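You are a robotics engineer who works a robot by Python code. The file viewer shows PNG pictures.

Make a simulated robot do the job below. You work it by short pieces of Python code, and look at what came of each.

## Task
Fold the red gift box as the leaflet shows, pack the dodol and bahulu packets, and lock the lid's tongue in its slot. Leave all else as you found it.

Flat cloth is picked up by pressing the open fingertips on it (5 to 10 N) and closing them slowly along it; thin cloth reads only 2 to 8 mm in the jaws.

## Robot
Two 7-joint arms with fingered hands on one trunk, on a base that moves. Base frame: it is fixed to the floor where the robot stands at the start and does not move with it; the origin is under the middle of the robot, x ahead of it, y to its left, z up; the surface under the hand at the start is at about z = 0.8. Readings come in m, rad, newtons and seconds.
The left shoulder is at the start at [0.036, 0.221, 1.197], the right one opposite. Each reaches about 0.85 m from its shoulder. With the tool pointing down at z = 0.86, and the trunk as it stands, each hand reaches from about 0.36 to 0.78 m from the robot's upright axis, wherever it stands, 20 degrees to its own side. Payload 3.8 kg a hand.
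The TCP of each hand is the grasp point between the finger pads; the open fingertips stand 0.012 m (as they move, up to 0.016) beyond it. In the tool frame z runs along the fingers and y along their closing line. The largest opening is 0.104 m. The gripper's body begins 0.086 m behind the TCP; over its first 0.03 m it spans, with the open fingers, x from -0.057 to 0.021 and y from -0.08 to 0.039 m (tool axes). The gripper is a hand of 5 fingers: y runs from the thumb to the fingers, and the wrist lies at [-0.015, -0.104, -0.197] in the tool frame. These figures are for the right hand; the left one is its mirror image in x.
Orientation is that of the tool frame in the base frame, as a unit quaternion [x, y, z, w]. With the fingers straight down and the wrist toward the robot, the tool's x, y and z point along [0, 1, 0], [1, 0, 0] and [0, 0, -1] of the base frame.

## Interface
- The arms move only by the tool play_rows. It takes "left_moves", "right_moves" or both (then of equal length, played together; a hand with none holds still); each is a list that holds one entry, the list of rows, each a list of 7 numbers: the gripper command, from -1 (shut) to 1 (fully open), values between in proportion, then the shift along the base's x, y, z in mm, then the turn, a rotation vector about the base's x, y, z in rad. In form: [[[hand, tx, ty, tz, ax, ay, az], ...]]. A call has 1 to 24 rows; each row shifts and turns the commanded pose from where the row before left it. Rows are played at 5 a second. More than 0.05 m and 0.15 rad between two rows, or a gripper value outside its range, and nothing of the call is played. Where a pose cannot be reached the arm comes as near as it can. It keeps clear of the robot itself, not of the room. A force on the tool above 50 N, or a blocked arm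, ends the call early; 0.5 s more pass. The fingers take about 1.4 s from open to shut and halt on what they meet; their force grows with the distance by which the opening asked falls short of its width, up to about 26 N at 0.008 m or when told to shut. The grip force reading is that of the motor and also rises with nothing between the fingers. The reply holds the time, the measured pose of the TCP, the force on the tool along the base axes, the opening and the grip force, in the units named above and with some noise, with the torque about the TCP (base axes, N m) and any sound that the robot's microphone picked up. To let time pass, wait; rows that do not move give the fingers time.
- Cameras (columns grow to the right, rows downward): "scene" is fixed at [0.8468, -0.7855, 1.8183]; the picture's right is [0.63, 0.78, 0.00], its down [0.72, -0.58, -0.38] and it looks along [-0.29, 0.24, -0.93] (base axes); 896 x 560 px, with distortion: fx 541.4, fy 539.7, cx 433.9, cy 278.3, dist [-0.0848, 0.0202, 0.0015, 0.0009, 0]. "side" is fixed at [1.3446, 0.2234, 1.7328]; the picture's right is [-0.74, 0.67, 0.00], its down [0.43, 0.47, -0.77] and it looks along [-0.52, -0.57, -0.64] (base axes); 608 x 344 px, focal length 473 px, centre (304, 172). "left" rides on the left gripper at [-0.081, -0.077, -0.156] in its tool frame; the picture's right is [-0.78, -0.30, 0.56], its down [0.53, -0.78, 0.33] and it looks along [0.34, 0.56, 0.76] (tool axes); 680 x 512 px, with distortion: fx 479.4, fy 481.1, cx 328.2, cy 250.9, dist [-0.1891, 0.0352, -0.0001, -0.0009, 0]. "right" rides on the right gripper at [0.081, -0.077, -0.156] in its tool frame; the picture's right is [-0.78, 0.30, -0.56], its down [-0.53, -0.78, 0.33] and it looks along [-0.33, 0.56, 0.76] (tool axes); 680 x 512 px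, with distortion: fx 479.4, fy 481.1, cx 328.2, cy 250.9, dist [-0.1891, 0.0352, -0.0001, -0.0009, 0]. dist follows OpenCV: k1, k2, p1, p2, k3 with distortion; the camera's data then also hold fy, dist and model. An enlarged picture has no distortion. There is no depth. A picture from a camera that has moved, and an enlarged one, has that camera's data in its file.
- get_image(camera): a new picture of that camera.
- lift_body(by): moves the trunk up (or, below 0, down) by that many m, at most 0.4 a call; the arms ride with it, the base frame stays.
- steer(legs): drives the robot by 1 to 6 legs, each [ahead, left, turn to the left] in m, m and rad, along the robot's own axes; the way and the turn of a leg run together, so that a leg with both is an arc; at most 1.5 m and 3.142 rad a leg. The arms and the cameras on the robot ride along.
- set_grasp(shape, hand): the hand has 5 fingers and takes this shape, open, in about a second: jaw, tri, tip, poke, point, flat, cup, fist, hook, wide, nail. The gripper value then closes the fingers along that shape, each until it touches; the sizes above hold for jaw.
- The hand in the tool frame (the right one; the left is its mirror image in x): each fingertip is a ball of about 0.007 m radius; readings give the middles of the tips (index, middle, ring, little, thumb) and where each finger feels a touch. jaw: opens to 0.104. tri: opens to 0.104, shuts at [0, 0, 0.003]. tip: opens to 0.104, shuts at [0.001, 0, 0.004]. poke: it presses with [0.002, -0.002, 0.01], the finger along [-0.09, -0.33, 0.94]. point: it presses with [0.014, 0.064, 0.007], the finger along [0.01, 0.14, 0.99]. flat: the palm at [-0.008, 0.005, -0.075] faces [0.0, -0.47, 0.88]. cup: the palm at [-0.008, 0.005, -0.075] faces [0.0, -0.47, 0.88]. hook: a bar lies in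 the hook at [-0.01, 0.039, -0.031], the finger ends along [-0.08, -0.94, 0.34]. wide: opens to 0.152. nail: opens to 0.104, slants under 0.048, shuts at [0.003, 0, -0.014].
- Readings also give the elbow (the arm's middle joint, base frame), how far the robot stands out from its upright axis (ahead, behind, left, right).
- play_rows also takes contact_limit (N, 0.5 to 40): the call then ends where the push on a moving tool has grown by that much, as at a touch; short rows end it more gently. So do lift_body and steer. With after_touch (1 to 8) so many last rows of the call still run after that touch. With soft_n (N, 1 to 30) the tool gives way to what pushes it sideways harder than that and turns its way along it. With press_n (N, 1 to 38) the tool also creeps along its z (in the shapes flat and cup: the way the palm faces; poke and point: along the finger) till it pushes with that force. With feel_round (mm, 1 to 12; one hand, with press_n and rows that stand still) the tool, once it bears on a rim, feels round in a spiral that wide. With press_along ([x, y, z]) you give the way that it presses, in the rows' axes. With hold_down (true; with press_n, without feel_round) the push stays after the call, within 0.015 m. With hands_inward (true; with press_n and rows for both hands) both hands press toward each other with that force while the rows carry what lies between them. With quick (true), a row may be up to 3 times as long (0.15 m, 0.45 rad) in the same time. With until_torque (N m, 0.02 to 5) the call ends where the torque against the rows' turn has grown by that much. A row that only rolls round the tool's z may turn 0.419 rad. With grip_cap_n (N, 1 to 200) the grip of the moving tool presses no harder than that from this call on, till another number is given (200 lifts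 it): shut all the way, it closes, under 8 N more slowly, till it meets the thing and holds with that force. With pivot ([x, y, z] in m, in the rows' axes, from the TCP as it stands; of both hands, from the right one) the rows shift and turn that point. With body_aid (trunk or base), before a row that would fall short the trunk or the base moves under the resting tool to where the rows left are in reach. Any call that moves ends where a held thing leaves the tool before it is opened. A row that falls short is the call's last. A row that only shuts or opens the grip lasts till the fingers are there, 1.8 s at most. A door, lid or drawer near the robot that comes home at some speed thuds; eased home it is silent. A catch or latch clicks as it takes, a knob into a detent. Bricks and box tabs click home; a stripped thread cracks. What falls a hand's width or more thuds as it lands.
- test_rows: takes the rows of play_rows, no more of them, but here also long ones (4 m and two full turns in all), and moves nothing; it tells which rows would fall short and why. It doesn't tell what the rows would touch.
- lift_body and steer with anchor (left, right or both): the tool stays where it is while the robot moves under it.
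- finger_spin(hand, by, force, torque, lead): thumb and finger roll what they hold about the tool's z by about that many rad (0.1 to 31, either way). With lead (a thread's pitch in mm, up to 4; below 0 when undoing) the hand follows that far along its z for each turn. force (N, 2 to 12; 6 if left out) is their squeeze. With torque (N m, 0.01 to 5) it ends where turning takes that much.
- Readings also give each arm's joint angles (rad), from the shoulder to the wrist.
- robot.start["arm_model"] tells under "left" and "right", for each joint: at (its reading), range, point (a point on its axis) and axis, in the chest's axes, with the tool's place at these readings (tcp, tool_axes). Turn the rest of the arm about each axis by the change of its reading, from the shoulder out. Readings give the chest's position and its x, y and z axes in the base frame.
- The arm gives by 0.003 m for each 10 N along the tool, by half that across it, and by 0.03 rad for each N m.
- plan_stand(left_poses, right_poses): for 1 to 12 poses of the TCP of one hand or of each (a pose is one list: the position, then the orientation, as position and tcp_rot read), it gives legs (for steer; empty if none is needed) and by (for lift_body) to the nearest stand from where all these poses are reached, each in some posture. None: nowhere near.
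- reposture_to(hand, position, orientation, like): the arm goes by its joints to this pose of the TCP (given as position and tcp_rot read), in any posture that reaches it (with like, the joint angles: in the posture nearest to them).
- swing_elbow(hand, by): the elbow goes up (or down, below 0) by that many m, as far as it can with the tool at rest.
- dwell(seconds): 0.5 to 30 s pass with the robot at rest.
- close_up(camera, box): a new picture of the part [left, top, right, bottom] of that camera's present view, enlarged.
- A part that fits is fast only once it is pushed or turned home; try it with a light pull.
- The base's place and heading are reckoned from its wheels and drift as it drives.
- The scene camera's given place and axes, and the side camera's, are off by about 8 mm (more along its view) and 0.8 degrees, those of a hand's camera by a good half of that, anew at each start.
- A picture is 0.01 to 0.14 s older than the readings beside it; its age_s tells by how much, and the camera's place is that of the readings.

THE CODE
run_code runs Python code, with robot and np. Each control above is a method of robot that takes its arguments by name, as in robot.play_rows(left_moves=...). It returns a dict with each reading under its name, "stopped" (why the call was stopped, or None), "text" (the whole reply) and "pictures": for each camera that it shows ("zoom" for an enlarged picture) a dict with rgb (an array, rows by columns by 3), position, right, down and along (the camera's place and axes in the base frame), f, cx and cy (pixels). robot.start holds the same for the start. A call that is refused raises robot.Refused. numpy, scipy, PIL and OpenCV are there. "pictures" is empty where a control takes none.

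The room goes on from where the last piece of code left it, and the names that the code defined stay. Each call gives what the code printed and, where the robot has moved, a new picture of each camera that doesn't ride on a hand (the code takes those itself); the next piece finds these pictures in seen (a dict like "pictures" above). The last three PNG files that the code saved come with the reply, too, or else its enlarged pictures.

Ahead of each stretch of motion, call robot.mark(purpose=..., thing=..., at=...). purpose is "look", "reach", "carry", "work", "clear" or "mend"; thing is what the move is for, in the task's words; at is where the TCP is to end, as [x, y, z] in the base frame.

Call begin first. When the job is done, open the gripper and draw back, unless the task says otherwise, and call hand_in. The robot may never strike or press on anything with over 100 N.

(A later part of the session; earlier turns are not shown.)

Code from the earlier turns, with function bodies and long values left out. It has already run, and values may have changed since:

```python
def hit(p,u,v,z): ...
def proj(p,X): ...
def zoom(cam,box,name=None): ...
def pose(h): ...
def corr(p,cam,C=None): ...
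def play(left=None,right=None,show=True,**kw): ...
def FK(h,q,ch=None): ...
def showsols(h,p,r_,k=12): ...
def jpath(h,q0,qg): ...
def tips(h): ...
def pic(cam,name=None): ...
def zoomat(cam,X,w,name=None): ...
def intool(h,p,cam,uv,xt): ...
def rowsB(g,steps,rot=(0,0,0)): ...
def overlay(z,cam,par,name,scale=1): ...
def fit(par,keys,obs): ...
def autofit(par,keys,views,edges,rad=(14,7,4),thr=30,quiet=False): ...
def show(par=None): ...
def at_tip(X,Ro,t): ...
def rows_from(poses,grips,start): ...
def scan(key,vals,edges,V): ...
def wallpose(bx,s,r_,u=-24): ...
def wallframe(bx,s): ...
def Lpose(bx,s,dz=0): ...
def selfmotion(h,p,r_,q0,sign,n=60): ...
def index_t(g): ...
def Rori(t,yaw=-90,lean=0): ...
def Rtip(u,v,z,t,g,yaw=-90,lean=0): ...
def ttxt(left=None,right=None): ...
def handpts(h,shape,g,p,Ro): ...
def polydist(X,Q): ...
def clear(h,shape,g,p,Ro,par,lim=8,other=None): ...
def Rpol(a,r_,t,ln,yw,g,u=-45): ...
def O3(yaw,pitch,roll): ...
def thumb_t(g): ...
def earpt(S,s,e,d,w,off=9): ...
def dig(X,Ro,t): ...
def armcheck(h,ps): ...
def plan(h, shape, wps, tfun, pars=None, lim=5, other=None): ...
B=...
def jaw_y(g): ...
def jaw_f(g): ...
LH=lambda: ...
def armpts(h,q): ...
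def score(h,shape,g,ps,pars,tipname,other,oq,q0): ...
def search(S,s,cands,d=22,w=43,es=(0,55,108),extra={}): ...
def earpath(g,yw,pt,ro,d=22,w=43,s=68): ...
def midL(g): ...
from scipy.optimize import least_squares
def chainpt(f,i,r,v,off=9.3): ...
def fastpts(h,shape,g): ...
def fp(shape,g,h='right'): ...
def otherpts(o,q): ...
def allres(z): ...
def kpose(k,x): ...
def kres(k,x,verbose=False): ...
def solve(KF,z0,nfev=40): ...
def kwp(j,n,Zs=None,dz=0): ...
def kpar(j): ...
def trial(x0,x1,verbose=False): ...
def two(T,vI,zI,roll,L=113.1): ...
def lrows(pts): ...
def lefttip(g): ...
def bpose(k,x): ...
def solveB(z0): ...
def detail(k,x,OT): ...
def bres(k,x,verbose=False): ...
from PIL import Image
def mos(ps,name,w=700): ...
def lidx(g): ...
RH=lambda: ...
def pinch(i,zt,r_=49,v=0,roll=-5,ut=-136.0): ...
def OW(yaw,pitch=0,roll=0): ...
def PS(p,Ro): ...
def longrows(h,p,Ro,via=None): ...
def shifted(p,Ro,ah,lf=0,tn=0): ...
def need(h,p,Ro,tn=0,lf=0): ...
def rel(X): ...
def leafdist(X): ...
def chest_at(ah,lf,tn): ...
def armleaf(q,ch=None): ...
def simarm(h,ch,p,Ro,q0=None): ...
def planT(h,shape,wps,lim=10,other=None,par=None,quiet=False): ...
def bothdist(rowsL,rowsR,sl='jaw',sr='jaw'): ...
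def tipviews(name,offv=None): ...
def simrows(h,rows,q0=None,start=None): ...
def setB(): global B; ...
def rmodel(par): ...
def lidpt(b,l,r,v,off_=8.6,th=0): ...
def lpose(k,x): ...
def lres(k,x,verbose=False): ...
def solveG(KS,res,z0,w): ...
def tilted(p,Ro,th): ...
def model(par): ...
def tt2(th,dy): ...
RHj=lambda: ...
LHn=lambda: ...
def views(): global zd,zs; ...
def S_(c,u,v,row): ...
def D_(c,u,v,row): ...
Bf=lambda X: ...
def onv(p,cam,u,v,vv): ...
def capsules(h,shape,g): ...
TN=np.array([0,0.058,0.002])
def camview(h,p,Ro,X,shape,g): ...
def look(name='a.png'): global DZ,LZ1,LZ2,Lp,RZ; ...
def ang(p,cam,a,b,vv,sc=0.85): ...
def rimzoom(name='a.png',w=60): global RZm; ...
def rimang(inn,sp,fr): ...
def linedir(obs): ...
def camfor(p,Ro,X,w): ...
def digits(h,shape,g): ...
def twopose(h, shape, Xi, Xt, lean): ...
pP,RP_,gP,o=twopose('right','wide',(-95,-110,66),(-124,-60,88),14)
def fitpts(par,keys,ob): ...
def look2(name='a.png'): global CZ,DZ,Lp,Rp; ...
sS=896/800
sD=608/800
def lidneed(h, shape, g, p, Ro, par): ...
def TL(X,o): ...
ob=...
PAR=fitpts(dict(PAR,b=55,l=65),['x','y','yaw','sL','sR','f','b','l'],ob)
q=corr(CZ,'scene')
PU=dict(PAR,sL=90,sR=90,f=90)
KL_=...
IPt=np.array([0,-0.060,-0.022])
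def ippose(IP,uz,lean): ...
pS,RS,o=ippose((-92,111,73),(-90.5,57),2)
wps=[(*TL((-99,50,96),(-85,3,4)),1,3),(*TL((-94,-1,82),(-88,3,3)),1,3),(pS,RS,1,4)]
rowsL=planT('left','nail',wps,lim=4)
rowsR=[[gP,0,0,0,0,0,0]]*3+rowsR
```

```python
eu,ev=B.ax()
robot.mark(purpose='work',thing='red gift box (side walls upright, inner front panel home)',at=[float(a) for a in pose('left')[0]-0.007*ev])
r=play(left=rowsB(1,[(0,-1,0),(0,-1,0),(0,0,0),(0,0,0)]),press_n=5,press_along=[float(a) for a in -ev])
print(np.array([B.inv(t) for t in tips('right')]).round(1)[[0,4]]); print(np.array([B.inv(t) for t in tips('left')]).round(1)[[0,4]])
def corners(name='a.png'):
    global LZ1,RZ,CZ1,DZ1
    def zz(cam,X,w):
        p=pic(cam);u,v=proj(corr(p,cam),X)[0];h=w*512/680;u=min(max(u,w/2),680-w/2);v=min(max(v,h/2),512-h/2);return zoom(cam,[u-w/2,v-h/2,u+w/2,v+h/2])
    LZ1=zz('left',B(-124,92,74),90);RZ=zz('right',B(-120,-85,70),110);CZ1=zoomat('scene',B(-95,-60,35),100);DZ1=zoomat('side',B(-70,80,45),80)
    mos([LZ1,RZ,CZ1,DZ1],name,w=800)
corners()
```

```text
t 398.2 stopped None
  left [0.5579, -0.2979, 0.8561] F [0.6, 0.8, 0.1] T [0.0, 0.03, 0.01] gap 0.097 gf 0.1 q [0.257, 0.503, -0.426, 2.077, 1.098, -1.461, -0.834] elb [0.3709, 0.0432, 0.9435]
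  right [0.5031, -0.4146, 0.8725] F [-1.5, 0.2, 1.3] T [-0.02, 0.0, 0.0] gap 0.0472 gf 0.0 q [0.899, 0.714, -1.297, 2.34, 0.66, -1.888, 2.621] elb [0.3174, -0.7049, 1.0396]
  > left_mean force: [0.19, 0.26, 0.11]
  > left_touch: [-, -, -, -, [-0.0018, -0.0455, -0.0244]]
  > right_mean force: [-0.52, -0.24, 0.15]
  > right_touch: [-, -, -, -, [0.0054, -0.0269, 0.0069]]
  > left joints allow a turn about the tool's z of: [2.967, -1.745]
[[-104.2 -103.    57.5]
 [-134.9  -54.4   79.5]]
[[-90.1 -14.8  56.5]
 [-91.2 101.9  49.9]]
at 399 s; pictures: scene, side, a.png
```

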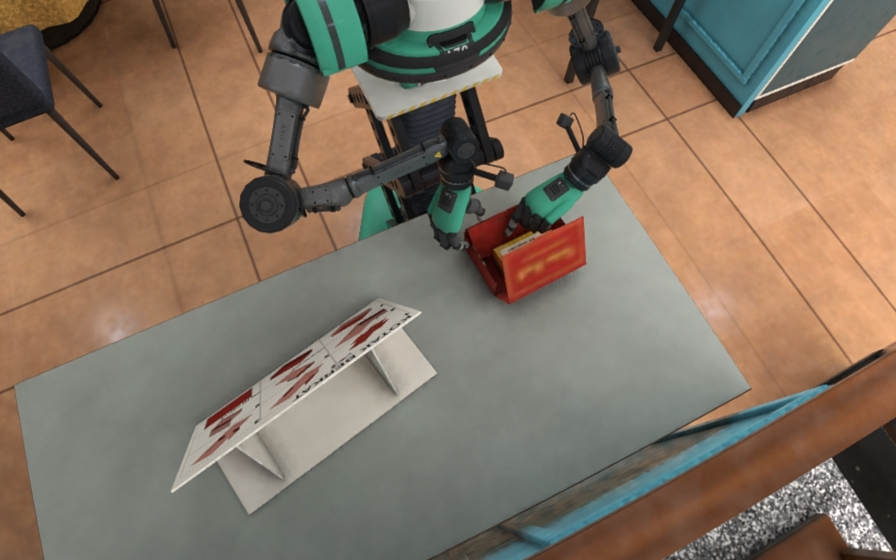

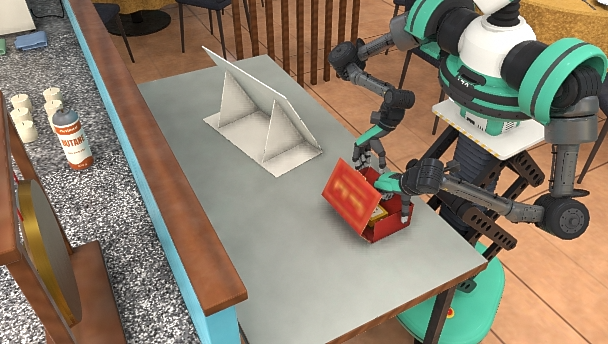

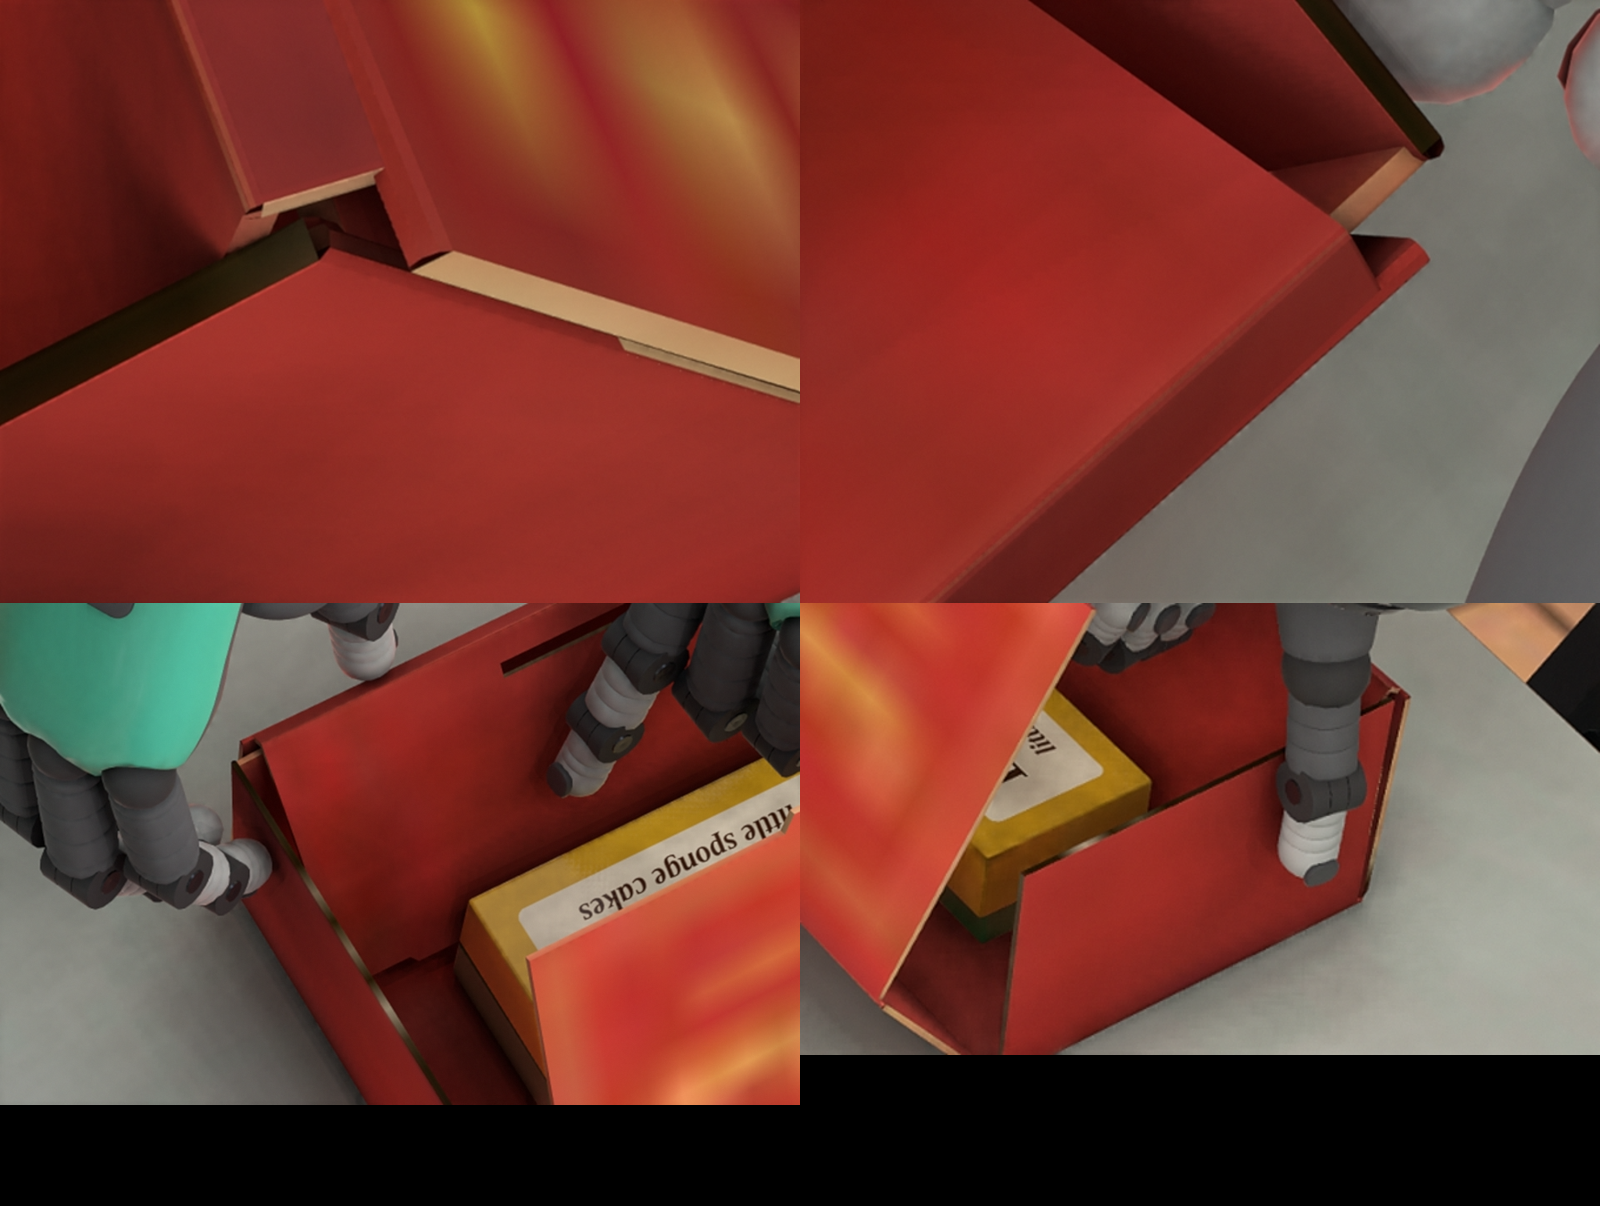

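```python
r=play(right=rowsB(gP,[(0,2,0)]*3+[(0,0,0)]*2),contact_limit=4)
print(np.array([B.inv(t) for t in tips('right')]).round(1)[[0,4]]); print(np.array([B.inv(t) for t in tips('left')]).round(1)[[0,4]])
corners()
```

```text
t 402.2 stopped None
  left [0.5578, -0.298, 0.8561] F [0.3, 0.5, 0.1] T [0.0, -0.02, -0.01] gap 0.0959 gf 0.1 q [0.257, 0.503, -0.426, 2.075, 1.098, -1.461, -0.834] elb [0.3709, 0.0432, 0.9435]
  right [0.5035, -0.4094, 0.8722] F [-0.5, 0.0, 0.7] T [0.04, -0.04, -0.02] gap 0.0467 gf 0.0 q [0.899, 0.693, -1.3, 2.332, 0.656, -1.899, 2.627] elb [0.318, -0.7004, 1.0365]
  > left_mean force: [0.2, 0.66, 0.86]
  > left_touch: [[-0.0059, 0.0579, 0.0067], -, -, -, -]
  > right_mean force: [-0.68, -0.97, 0.9]
  > right_touch: [[0.0075, 0.0267, 0.0066], -, -, -, [0.0041, -0.0279, 0.0069]]
  > right joints allow a turn about the tool's z of: [0.349, -6.283]
[[-104.8  -99.2   56.8]
 [-135.1  -48.    79.2]]
[[-90.2 -15.   56.5]
 [-91.2 101.7  48.5]]
at 403 s; pictures: scene, side, a.png
```

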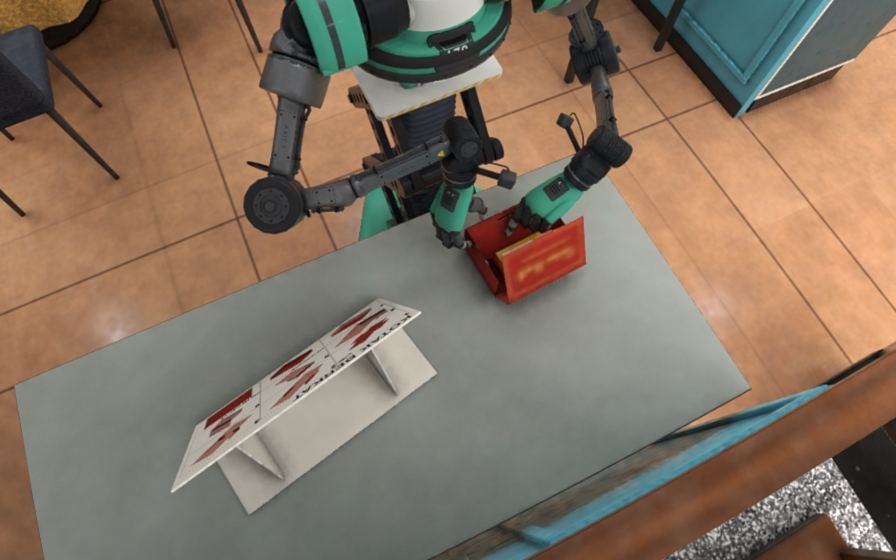

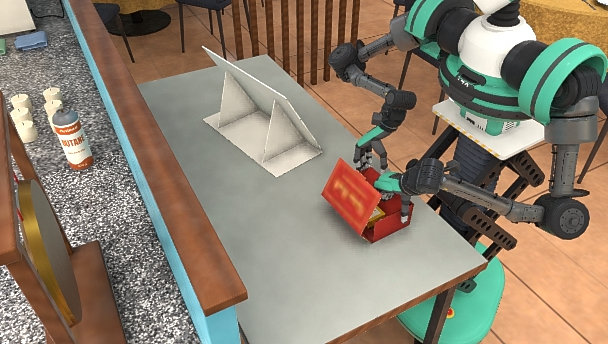

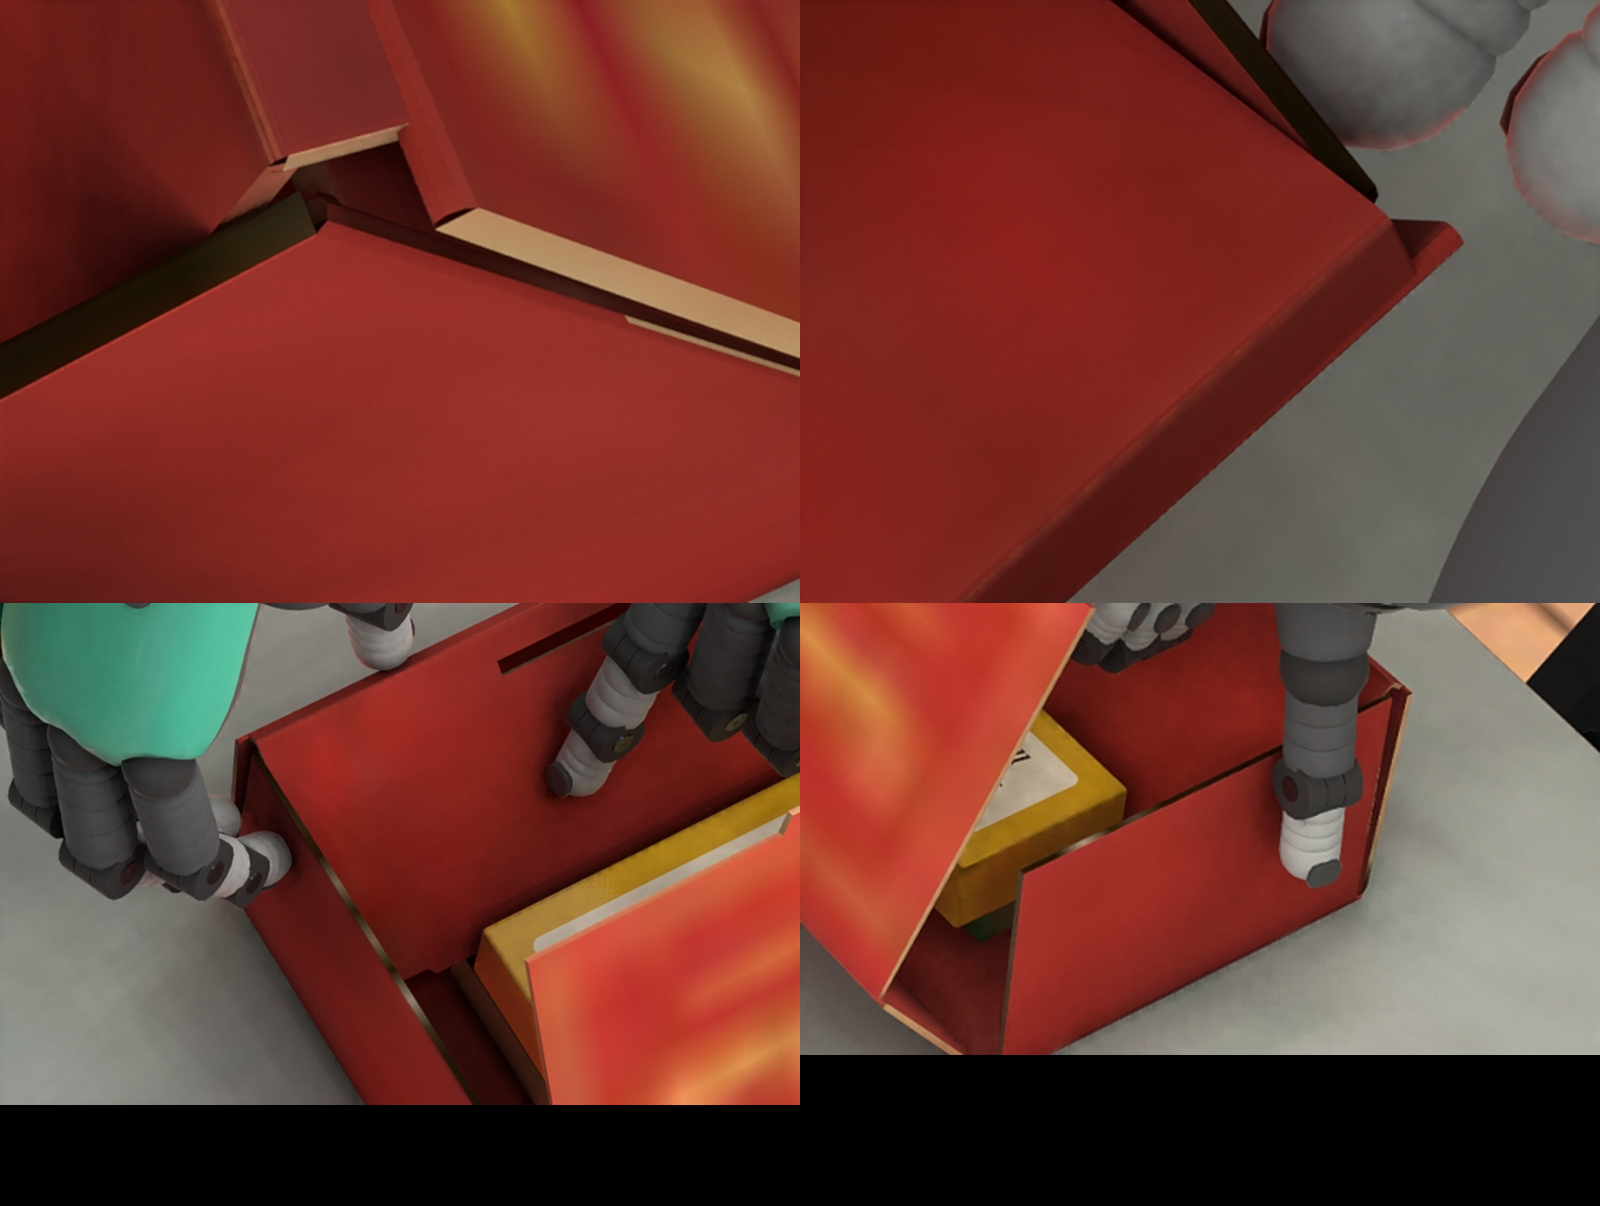

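```python
def gam(z,name,g=0.55,w=1360):
    arr=(255*(np.array(z['rgb'])/255.)**g).astype('uint8');im=Image.fromarray(arr);im.resize((w,int(w*im.height/im.width)),Image.BICUBIC).save(name)
def zz(cam,X,w):
    p=pic(cam);u,v=proj(corr(p,cam),X)[0];h=w*512/680;u=min(max(u,w/2),680-w/2);v=min(max(v,h/2),512-h/2);return zoom(cam,[u-w/2,v-h/2,u+w/2,v+h/2])
RA=zz('right',B(-70,-45,22),170);gam(RA,'a.png');LA=zz('left',B(-70,55,22),130);gam(LA,'b.png');CA=zoomat('scene',B(-68,-58,20),50);gam(CA,'c.png')
```

```text
at 404 s; pictures: a.png, b.png, c.png
```

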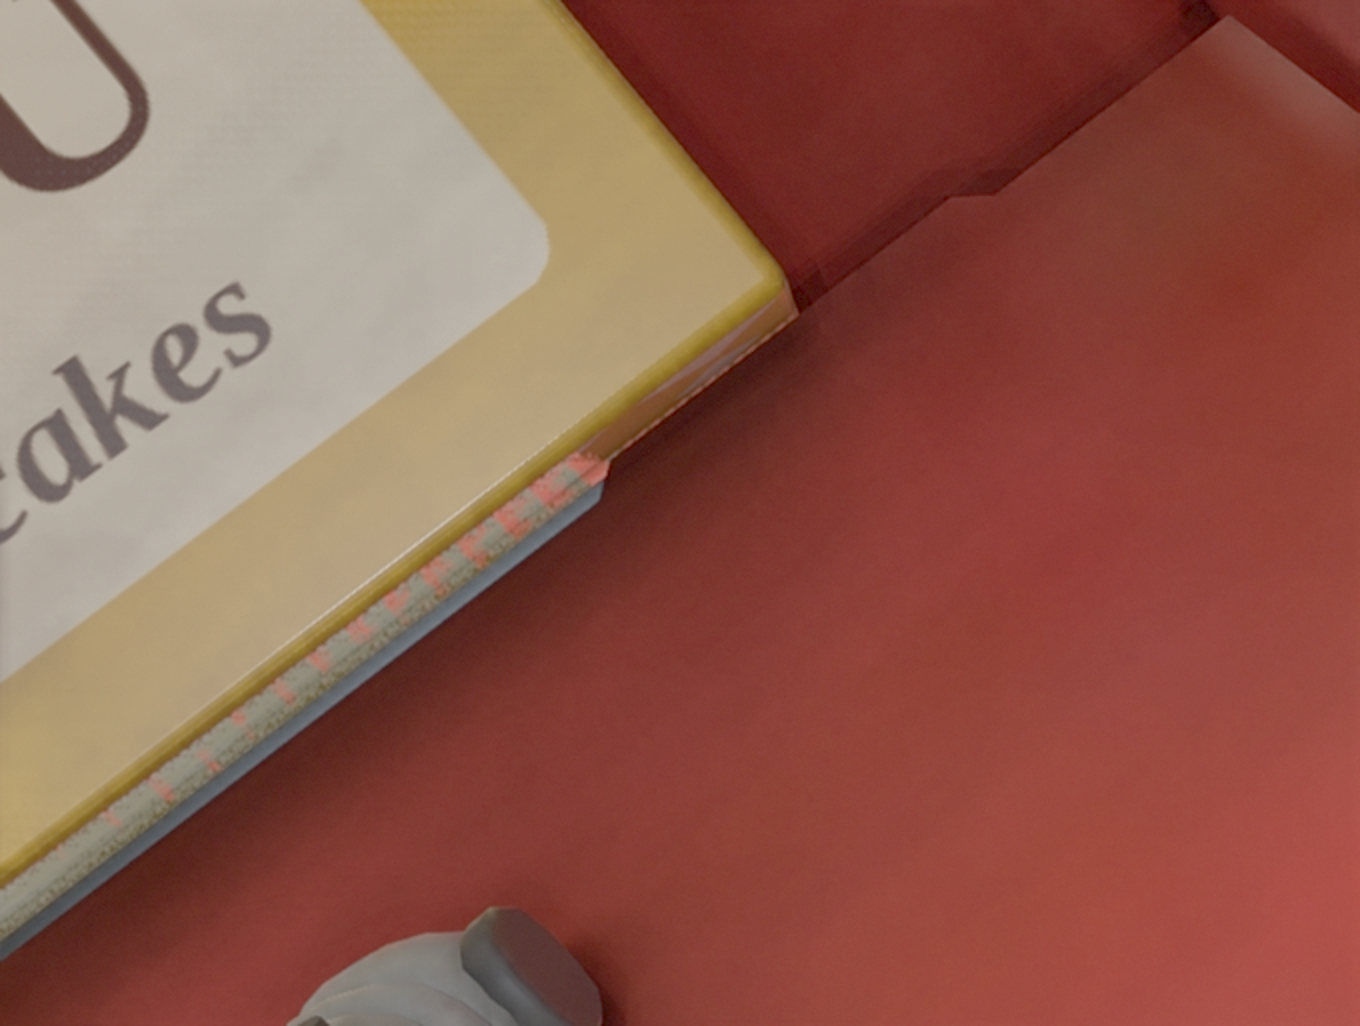

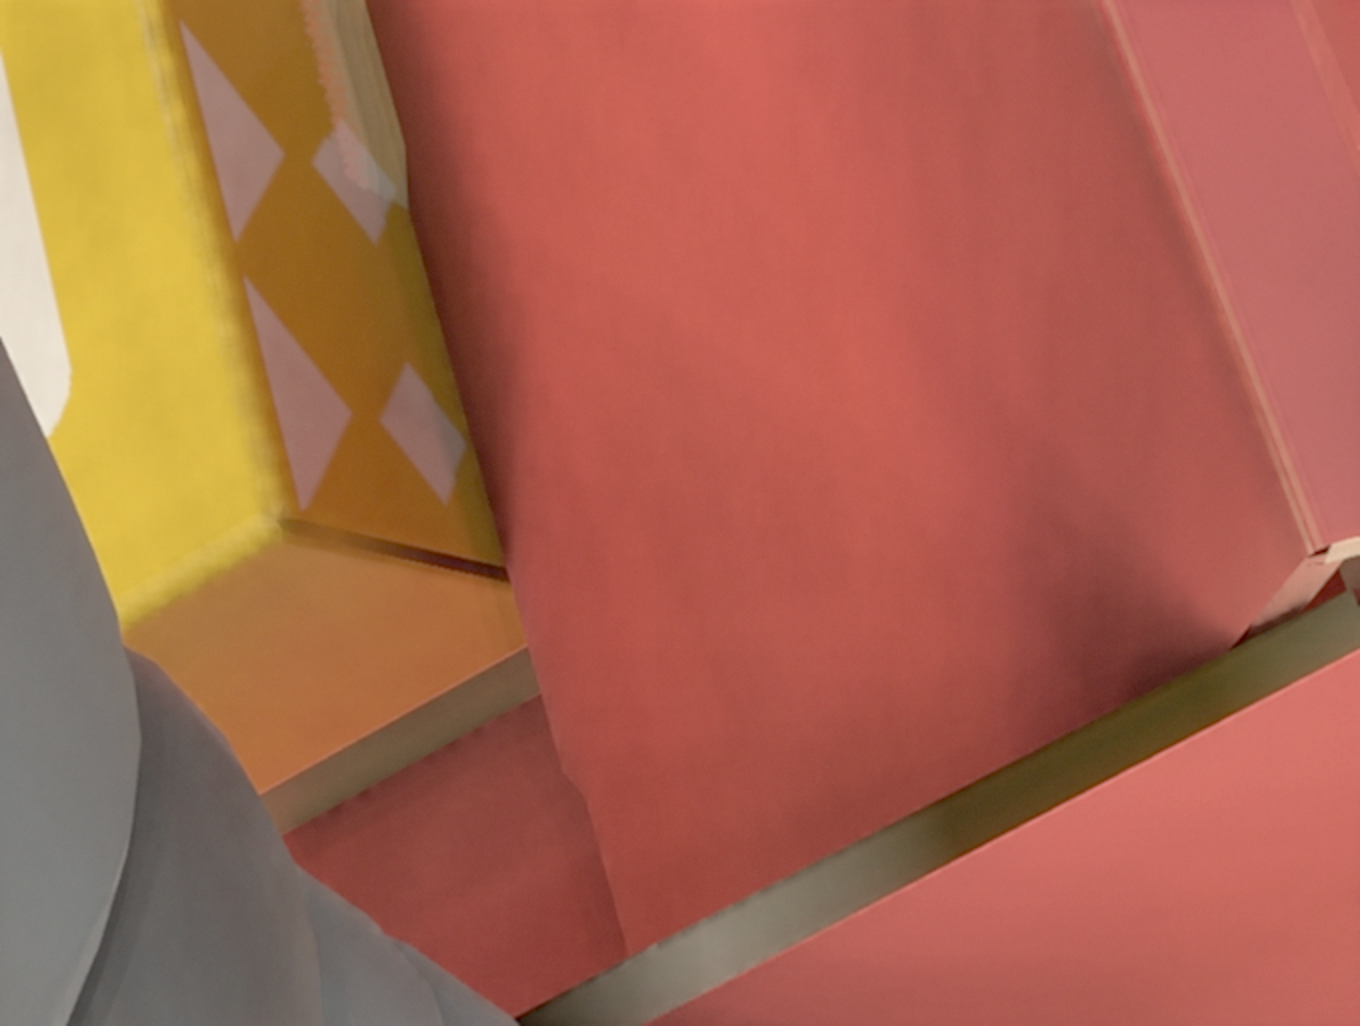

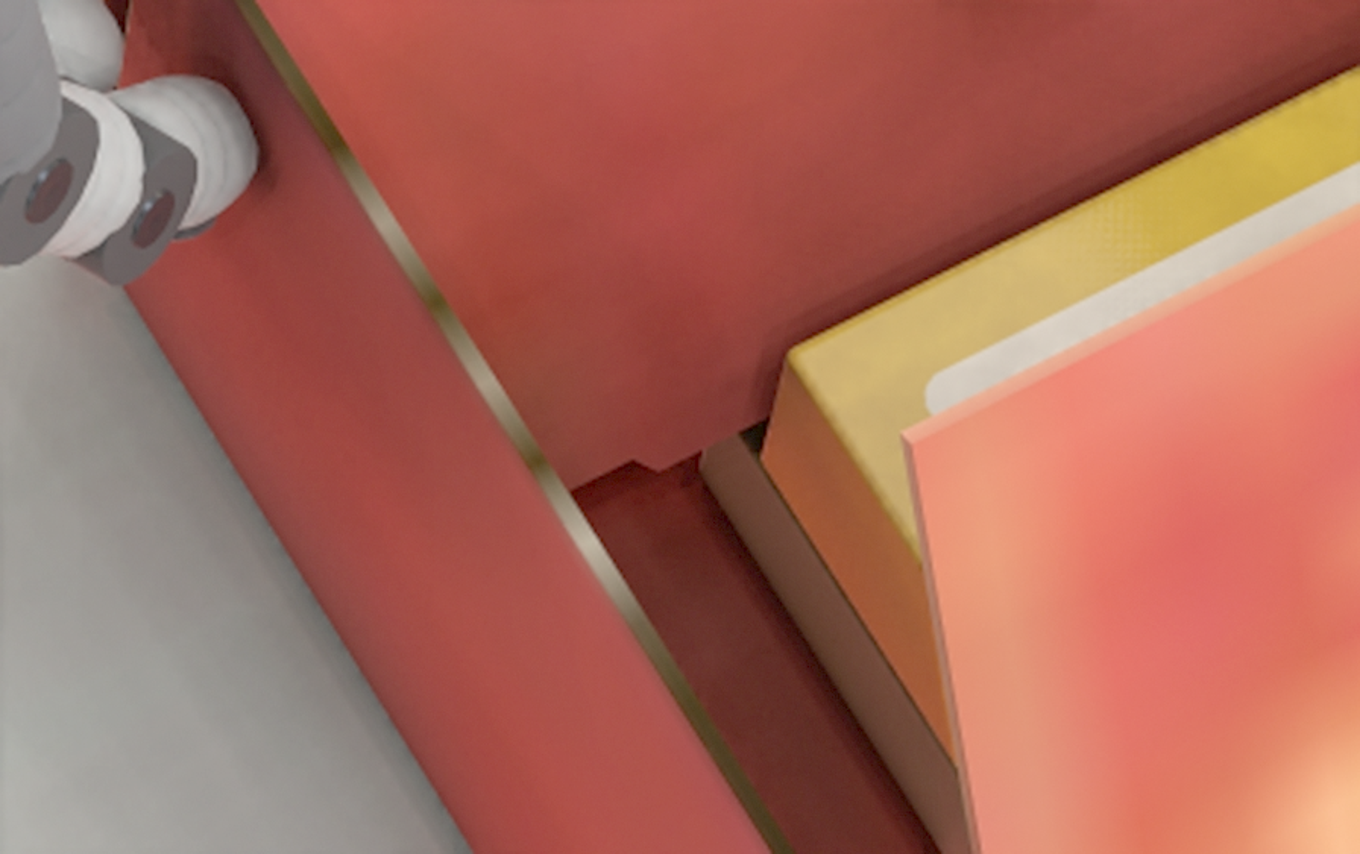

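```python
IPt=np.array([0,-0.054,-0.024]);pl,rl=pose('left');IP0=B.inv(pl+rl.apply(IPt))+[0,-0.8,0];print(IP0.round(1))
KP=[ippose(IP0,uz,lean) for uz,lean in [((-93,50),0),((-97,44),-4),((-104.6,36),-11),((-111,32),-16),((-115,30.2),-19)]]
for (p,Ro,o),i_ in zip(KP,(143,152,166,175,180)): print(o,B.inv(p+Ro.apply(TN)).round(1),clear('left','nail',1,p,Ro,dict(PU,i=i_),3),lidneed('left','nail',1,p,Ro,PAR)[0])
rowsL=planT('left','nail',[(KP[0][0],KP[0][1],1,3),(KP[1][0],KP[1][1],1,3)],quiet=True)
r=play(left=rowsL,contact_limit=10)
print(np.array([B.inv(t) for t in tips('right')]).round(1)[[0,4]]); print(np.array([B.inv(t) for t in tips('left')]).round(1)[[0,4]])
corners()
```

```text
[-92.2  98.   74.8]
[-90.4   0.6] [-93.  -14.3  50. ] thb0-sideL:3 thb1-sideL:0 idx0-inner:-2 0.0
[-91.6  -2.5] [-97.  -12.7  44. ] thb1-sideL:0 idx0-inner:-2 0.0
[-94.   -6.9] [-104.6   -9.6   36. ] thb1-sideL:-0 idx0-inner:-1 idx1-inner:3 0.0
[-96.3  -9.3] [-111.    -7.1   32. ] thb1-sideL:-0 idx0-inner:-1 idx1-inner:2 wrist-lid:1 1.5
[-97.9 -10.5] [-115.    -5.5   30.2] thb1-sideL:-1 idx0-front:3 idx0-inner:-1 idx1-inner:1 palm-lid:3 wrist-lid:-4 3.0
left (6, np.float64(1.5), np.float64(0.03)) every row is in reach
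t 405.7 stopped None
  left [0.5547, -0.2948, 0.8508] F [1.9, 3.1, 3.2] T [-0.06, -0.01, 0.02] gap 0.0959 gf 0.1 q [0.36, 0.476, -0.501, 2.004, 1.091, -1.59, -0.766] elb [0.3967, 0.0291, 0.9496]
  right [0.5039, -0.4095, 0.8721] F [-0.8, -2.1, 1.3] T [0.01, -0.01, -0.01] gap 0.0474 gf 0.0 q [0.897, 0.696, -1.3, 2.334, 0.651, -1.892, 2.628] elb [0.3182, -0.7013, 1.0362]
  > left_touch: [[-0.005, 0.0583, 0.0068], -, -, -, [-0.0021, -0.0424, -0.0242]]
  > right_touch: [[0.0069, 0.0263, 0.0064], -, -, -, [0.0034, -0.0281, 0.0064]]
  > left joints allow a turn about the tool's z of: [2.793, -2.094]
[[-104.4  -99.2   56.6]
 [-134.7  -48.    79.2]]
[[-96.9 -10.2  44. ]
 [-93.  104.5  49.6]]
at 407 s; pictures: scene, side, a.png
```

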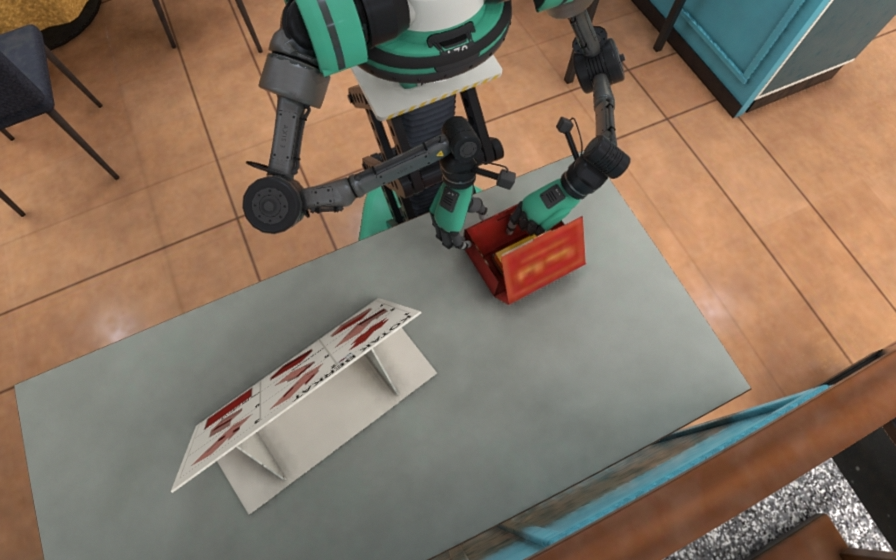

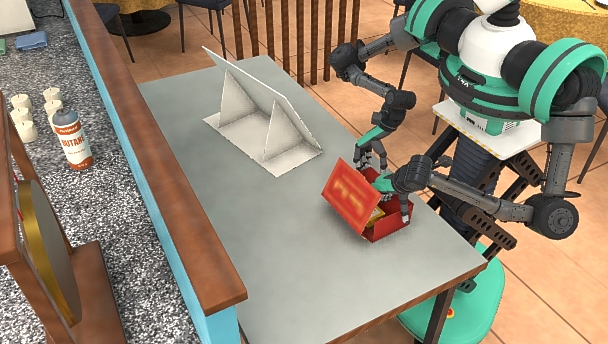

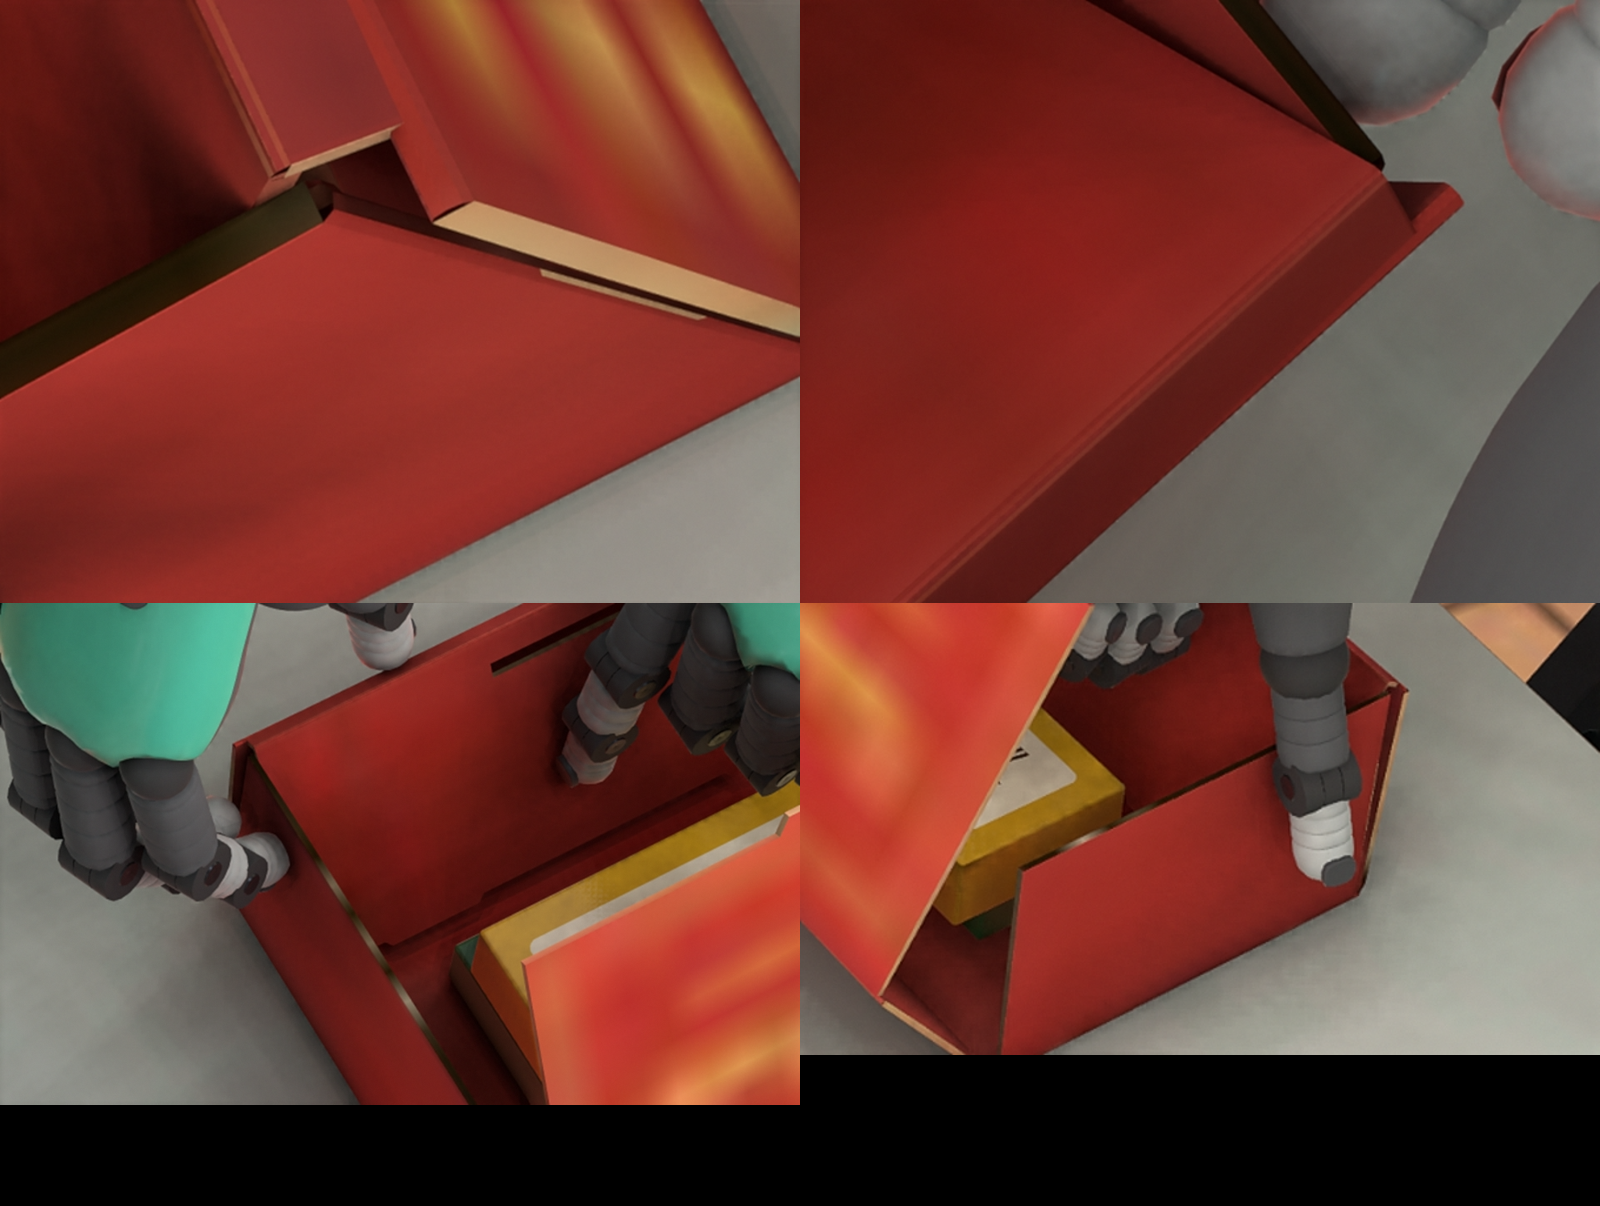

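```python
print('spine',ang(LZ1,'left',(401,125),(288,165),88),ang(LZ1,'left',(391,138),(286,178),88),'front',ang(LZ1,'left',(472,202),(800,307),91))
RZm=zz('left',B(-124,90,76),45);gam(RZm,'a.png',0.8)
```

```text
spine (array([-129.2,   88. ,   81.8]), array([-125.7,   88. ,   84.3]), 35.5) (array([-128.4,   88. ,   80.8]), array([-124.9,   88. ,   82.7]), 28.5) front (array([-129.9,   91. ,   80.3]), array([-128. ,   91. ,   26.7]), -88.0)
at 409 s; pictures: a.png
```

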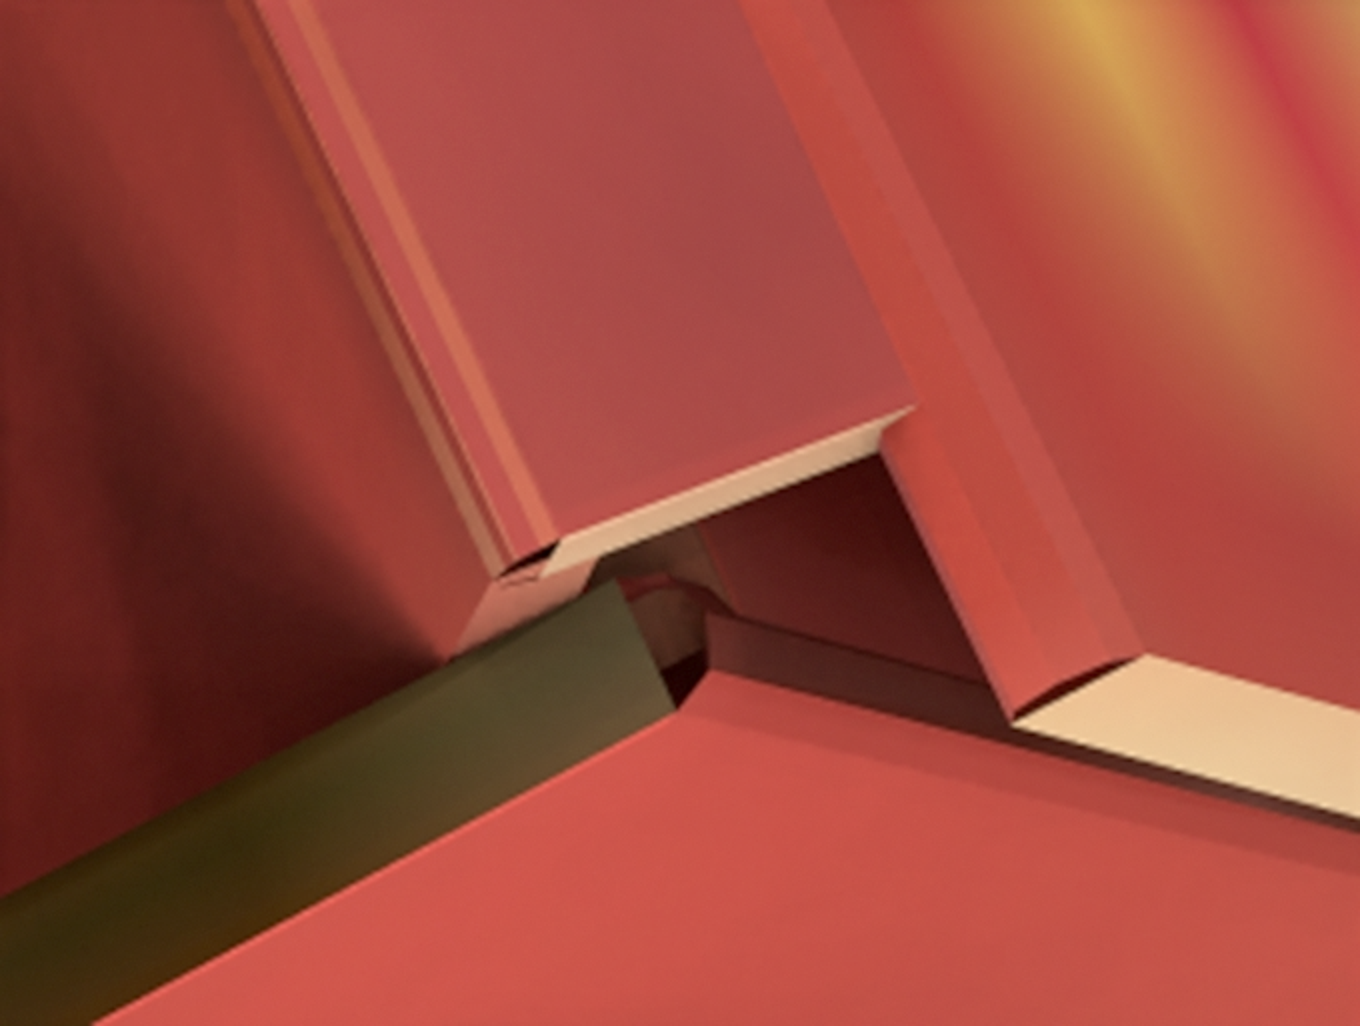

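```python
print('spine',ang(RZm,'left',(916,405),(562,537),88,0.5),ang(RZm,'left',(880,452),(545,577),88,0.5))
print('front top',ang(RZm,'left',(1143,655),(1012,722),91.5,0.5),'side top',ang(RZm,'left',(678,710),(90,1025),90,0.5))
def oldcam(z,p,Ro):
    pn,rn_=pose('left');T=Ro*rn_.inv();q=dict(z);q['position']=p+T.apply(np.array(z['position'])-pn)
    for k in('right','down','along'): q[k]=T.apply(z[k])
    return q
Vo=oldcam(LZ1,np.array([0.5578,-0.298,0.8561]),O3(-89.7,3.9,2))
print('before',ang(Vo,'left',(409,123),(287,157),88),'side top',ang(Vo,'left',(316,231),(0,399),90))
print('now',ang(LZ1,'left',(401,125),(288,165),88),'side top',ang(LZ1,'left',(325,221),(0,397),90))
print(B.inv(np.array(RZm['position'])))
```

```text
spine (array([-124.3,   88. ,   66.1]), array([-120.3,   88. ,   68.6]), 32.0) (array([-123.3,   88. ,   64.6]), array([-119.4,   88. ,   67. ]), 31.6)
front top (array([-125.2,   91.5,   65. ]), array([-123.4,   91.5,   64.9]), -3.2) side top (array([-120.2,   90. ,   66.7]), array([-111.4,   90. ,   66. ]), -4.5)
before (array([-130.8,   88. ,   80.6]), array([-127.3,   88. ,   83.1]), 35.5) side top (array([-126.5,   90. ,   81.2]), array([-112.5,   90. ,   80.4]), -3.3)
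now (array([-129.2,   88. ,   81.8]), array([-125.7,   88. ,   84.3]), 35.5) side top (array([-125.8,   90. ,   83.5]), array([-111.9,   90. ,   82.3]), -4.9)
[-163.83507134  118.27445764  212.7       ]
at 409 s; pictures: none, as the robot has not moved
```

```python
r=play(right=rowsB(gP,[(1,0,2.8),(3,0,2.4),(3.5,0,1.2),(2.7,0,0)]),show=False)
print(np.array([B.inv(t) for t in tips('right')]).round(1)[[0,4]],r['right_contact_force'],r.get('right_touch'))
r=play(right=rowsB(gP,[(0,0,0)]*7),press_n=15,press_along=[0,0,-1])
print(np.array([B.inv(t) for t in tips('right')]).round(1)[[0,4]]); print(np.array([B.inv(t) for t in tips('left')]).round(1)[[0,4]])
corners('b.png');RZm=zz('left',B(-124,90,76),45);gam(RZm,'a.png',0.8);print(RZm['rgb'].shape,RZm['f'],LZ1['rgb'].shape,LZ1['f'])
```

```text
[[ -94.1  -97.9   65.1]
 [-124.5  -49.5   86.5]] [-0.9, -1.2, 1.1] [[0.0069, 0.0242, 0.0063], None, None, None, [-0.0019, -0.0286, 0.0094]]
t 413.9 stopped None
  left [0.5538, -0.2953, 0.8492] F [1.1, -0.6, 0.1] T [-0.02, 0.0, 0.01] gap 0.0923 gf 0.0 q [0.36, 0.475, -0.504, 2.002, 1.087, -1.588, -0.766] elb [0.3944, 0.0277, 0.9461]
  right [0.5134, -0.4118, 0.8748] F [-0.8, -3.7, 14.0] T [0.51, 0.06, 0.02] gap 0.0479 gf 0.1 q [0.897, 0.703, -1.272, 2.313, 0.665, -1.862, 2.601] elb [0.3174, -0.7022, 1.0383]
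  > left_mean force: [0.83, 0.61, 0.4]
  > left_touch: [-, -, -, -, [-0.003, -0.0448, -0.0245]]
  > right_mean force: [-1.32, -3.65, 12.17]
  > right_touch: [[0.0074, 0.0256, 0.0064], -, -, -, [0.0017, -0.0345, 0.0104]]
  > right joints allow a turn about the tool's z of: [0.524, -6.283]
[[ -93.8  -99.    58.6]
 [-124.8  -47.7   83.5]]
[[-97.1 -12.6  43.3]
 [-96.8 100.8  49. ]]
(513, 680, 3) 5972.6 (513, 680, 3) 3228.4
at 416 s; pictures: scene, side, b.png, a.png
```

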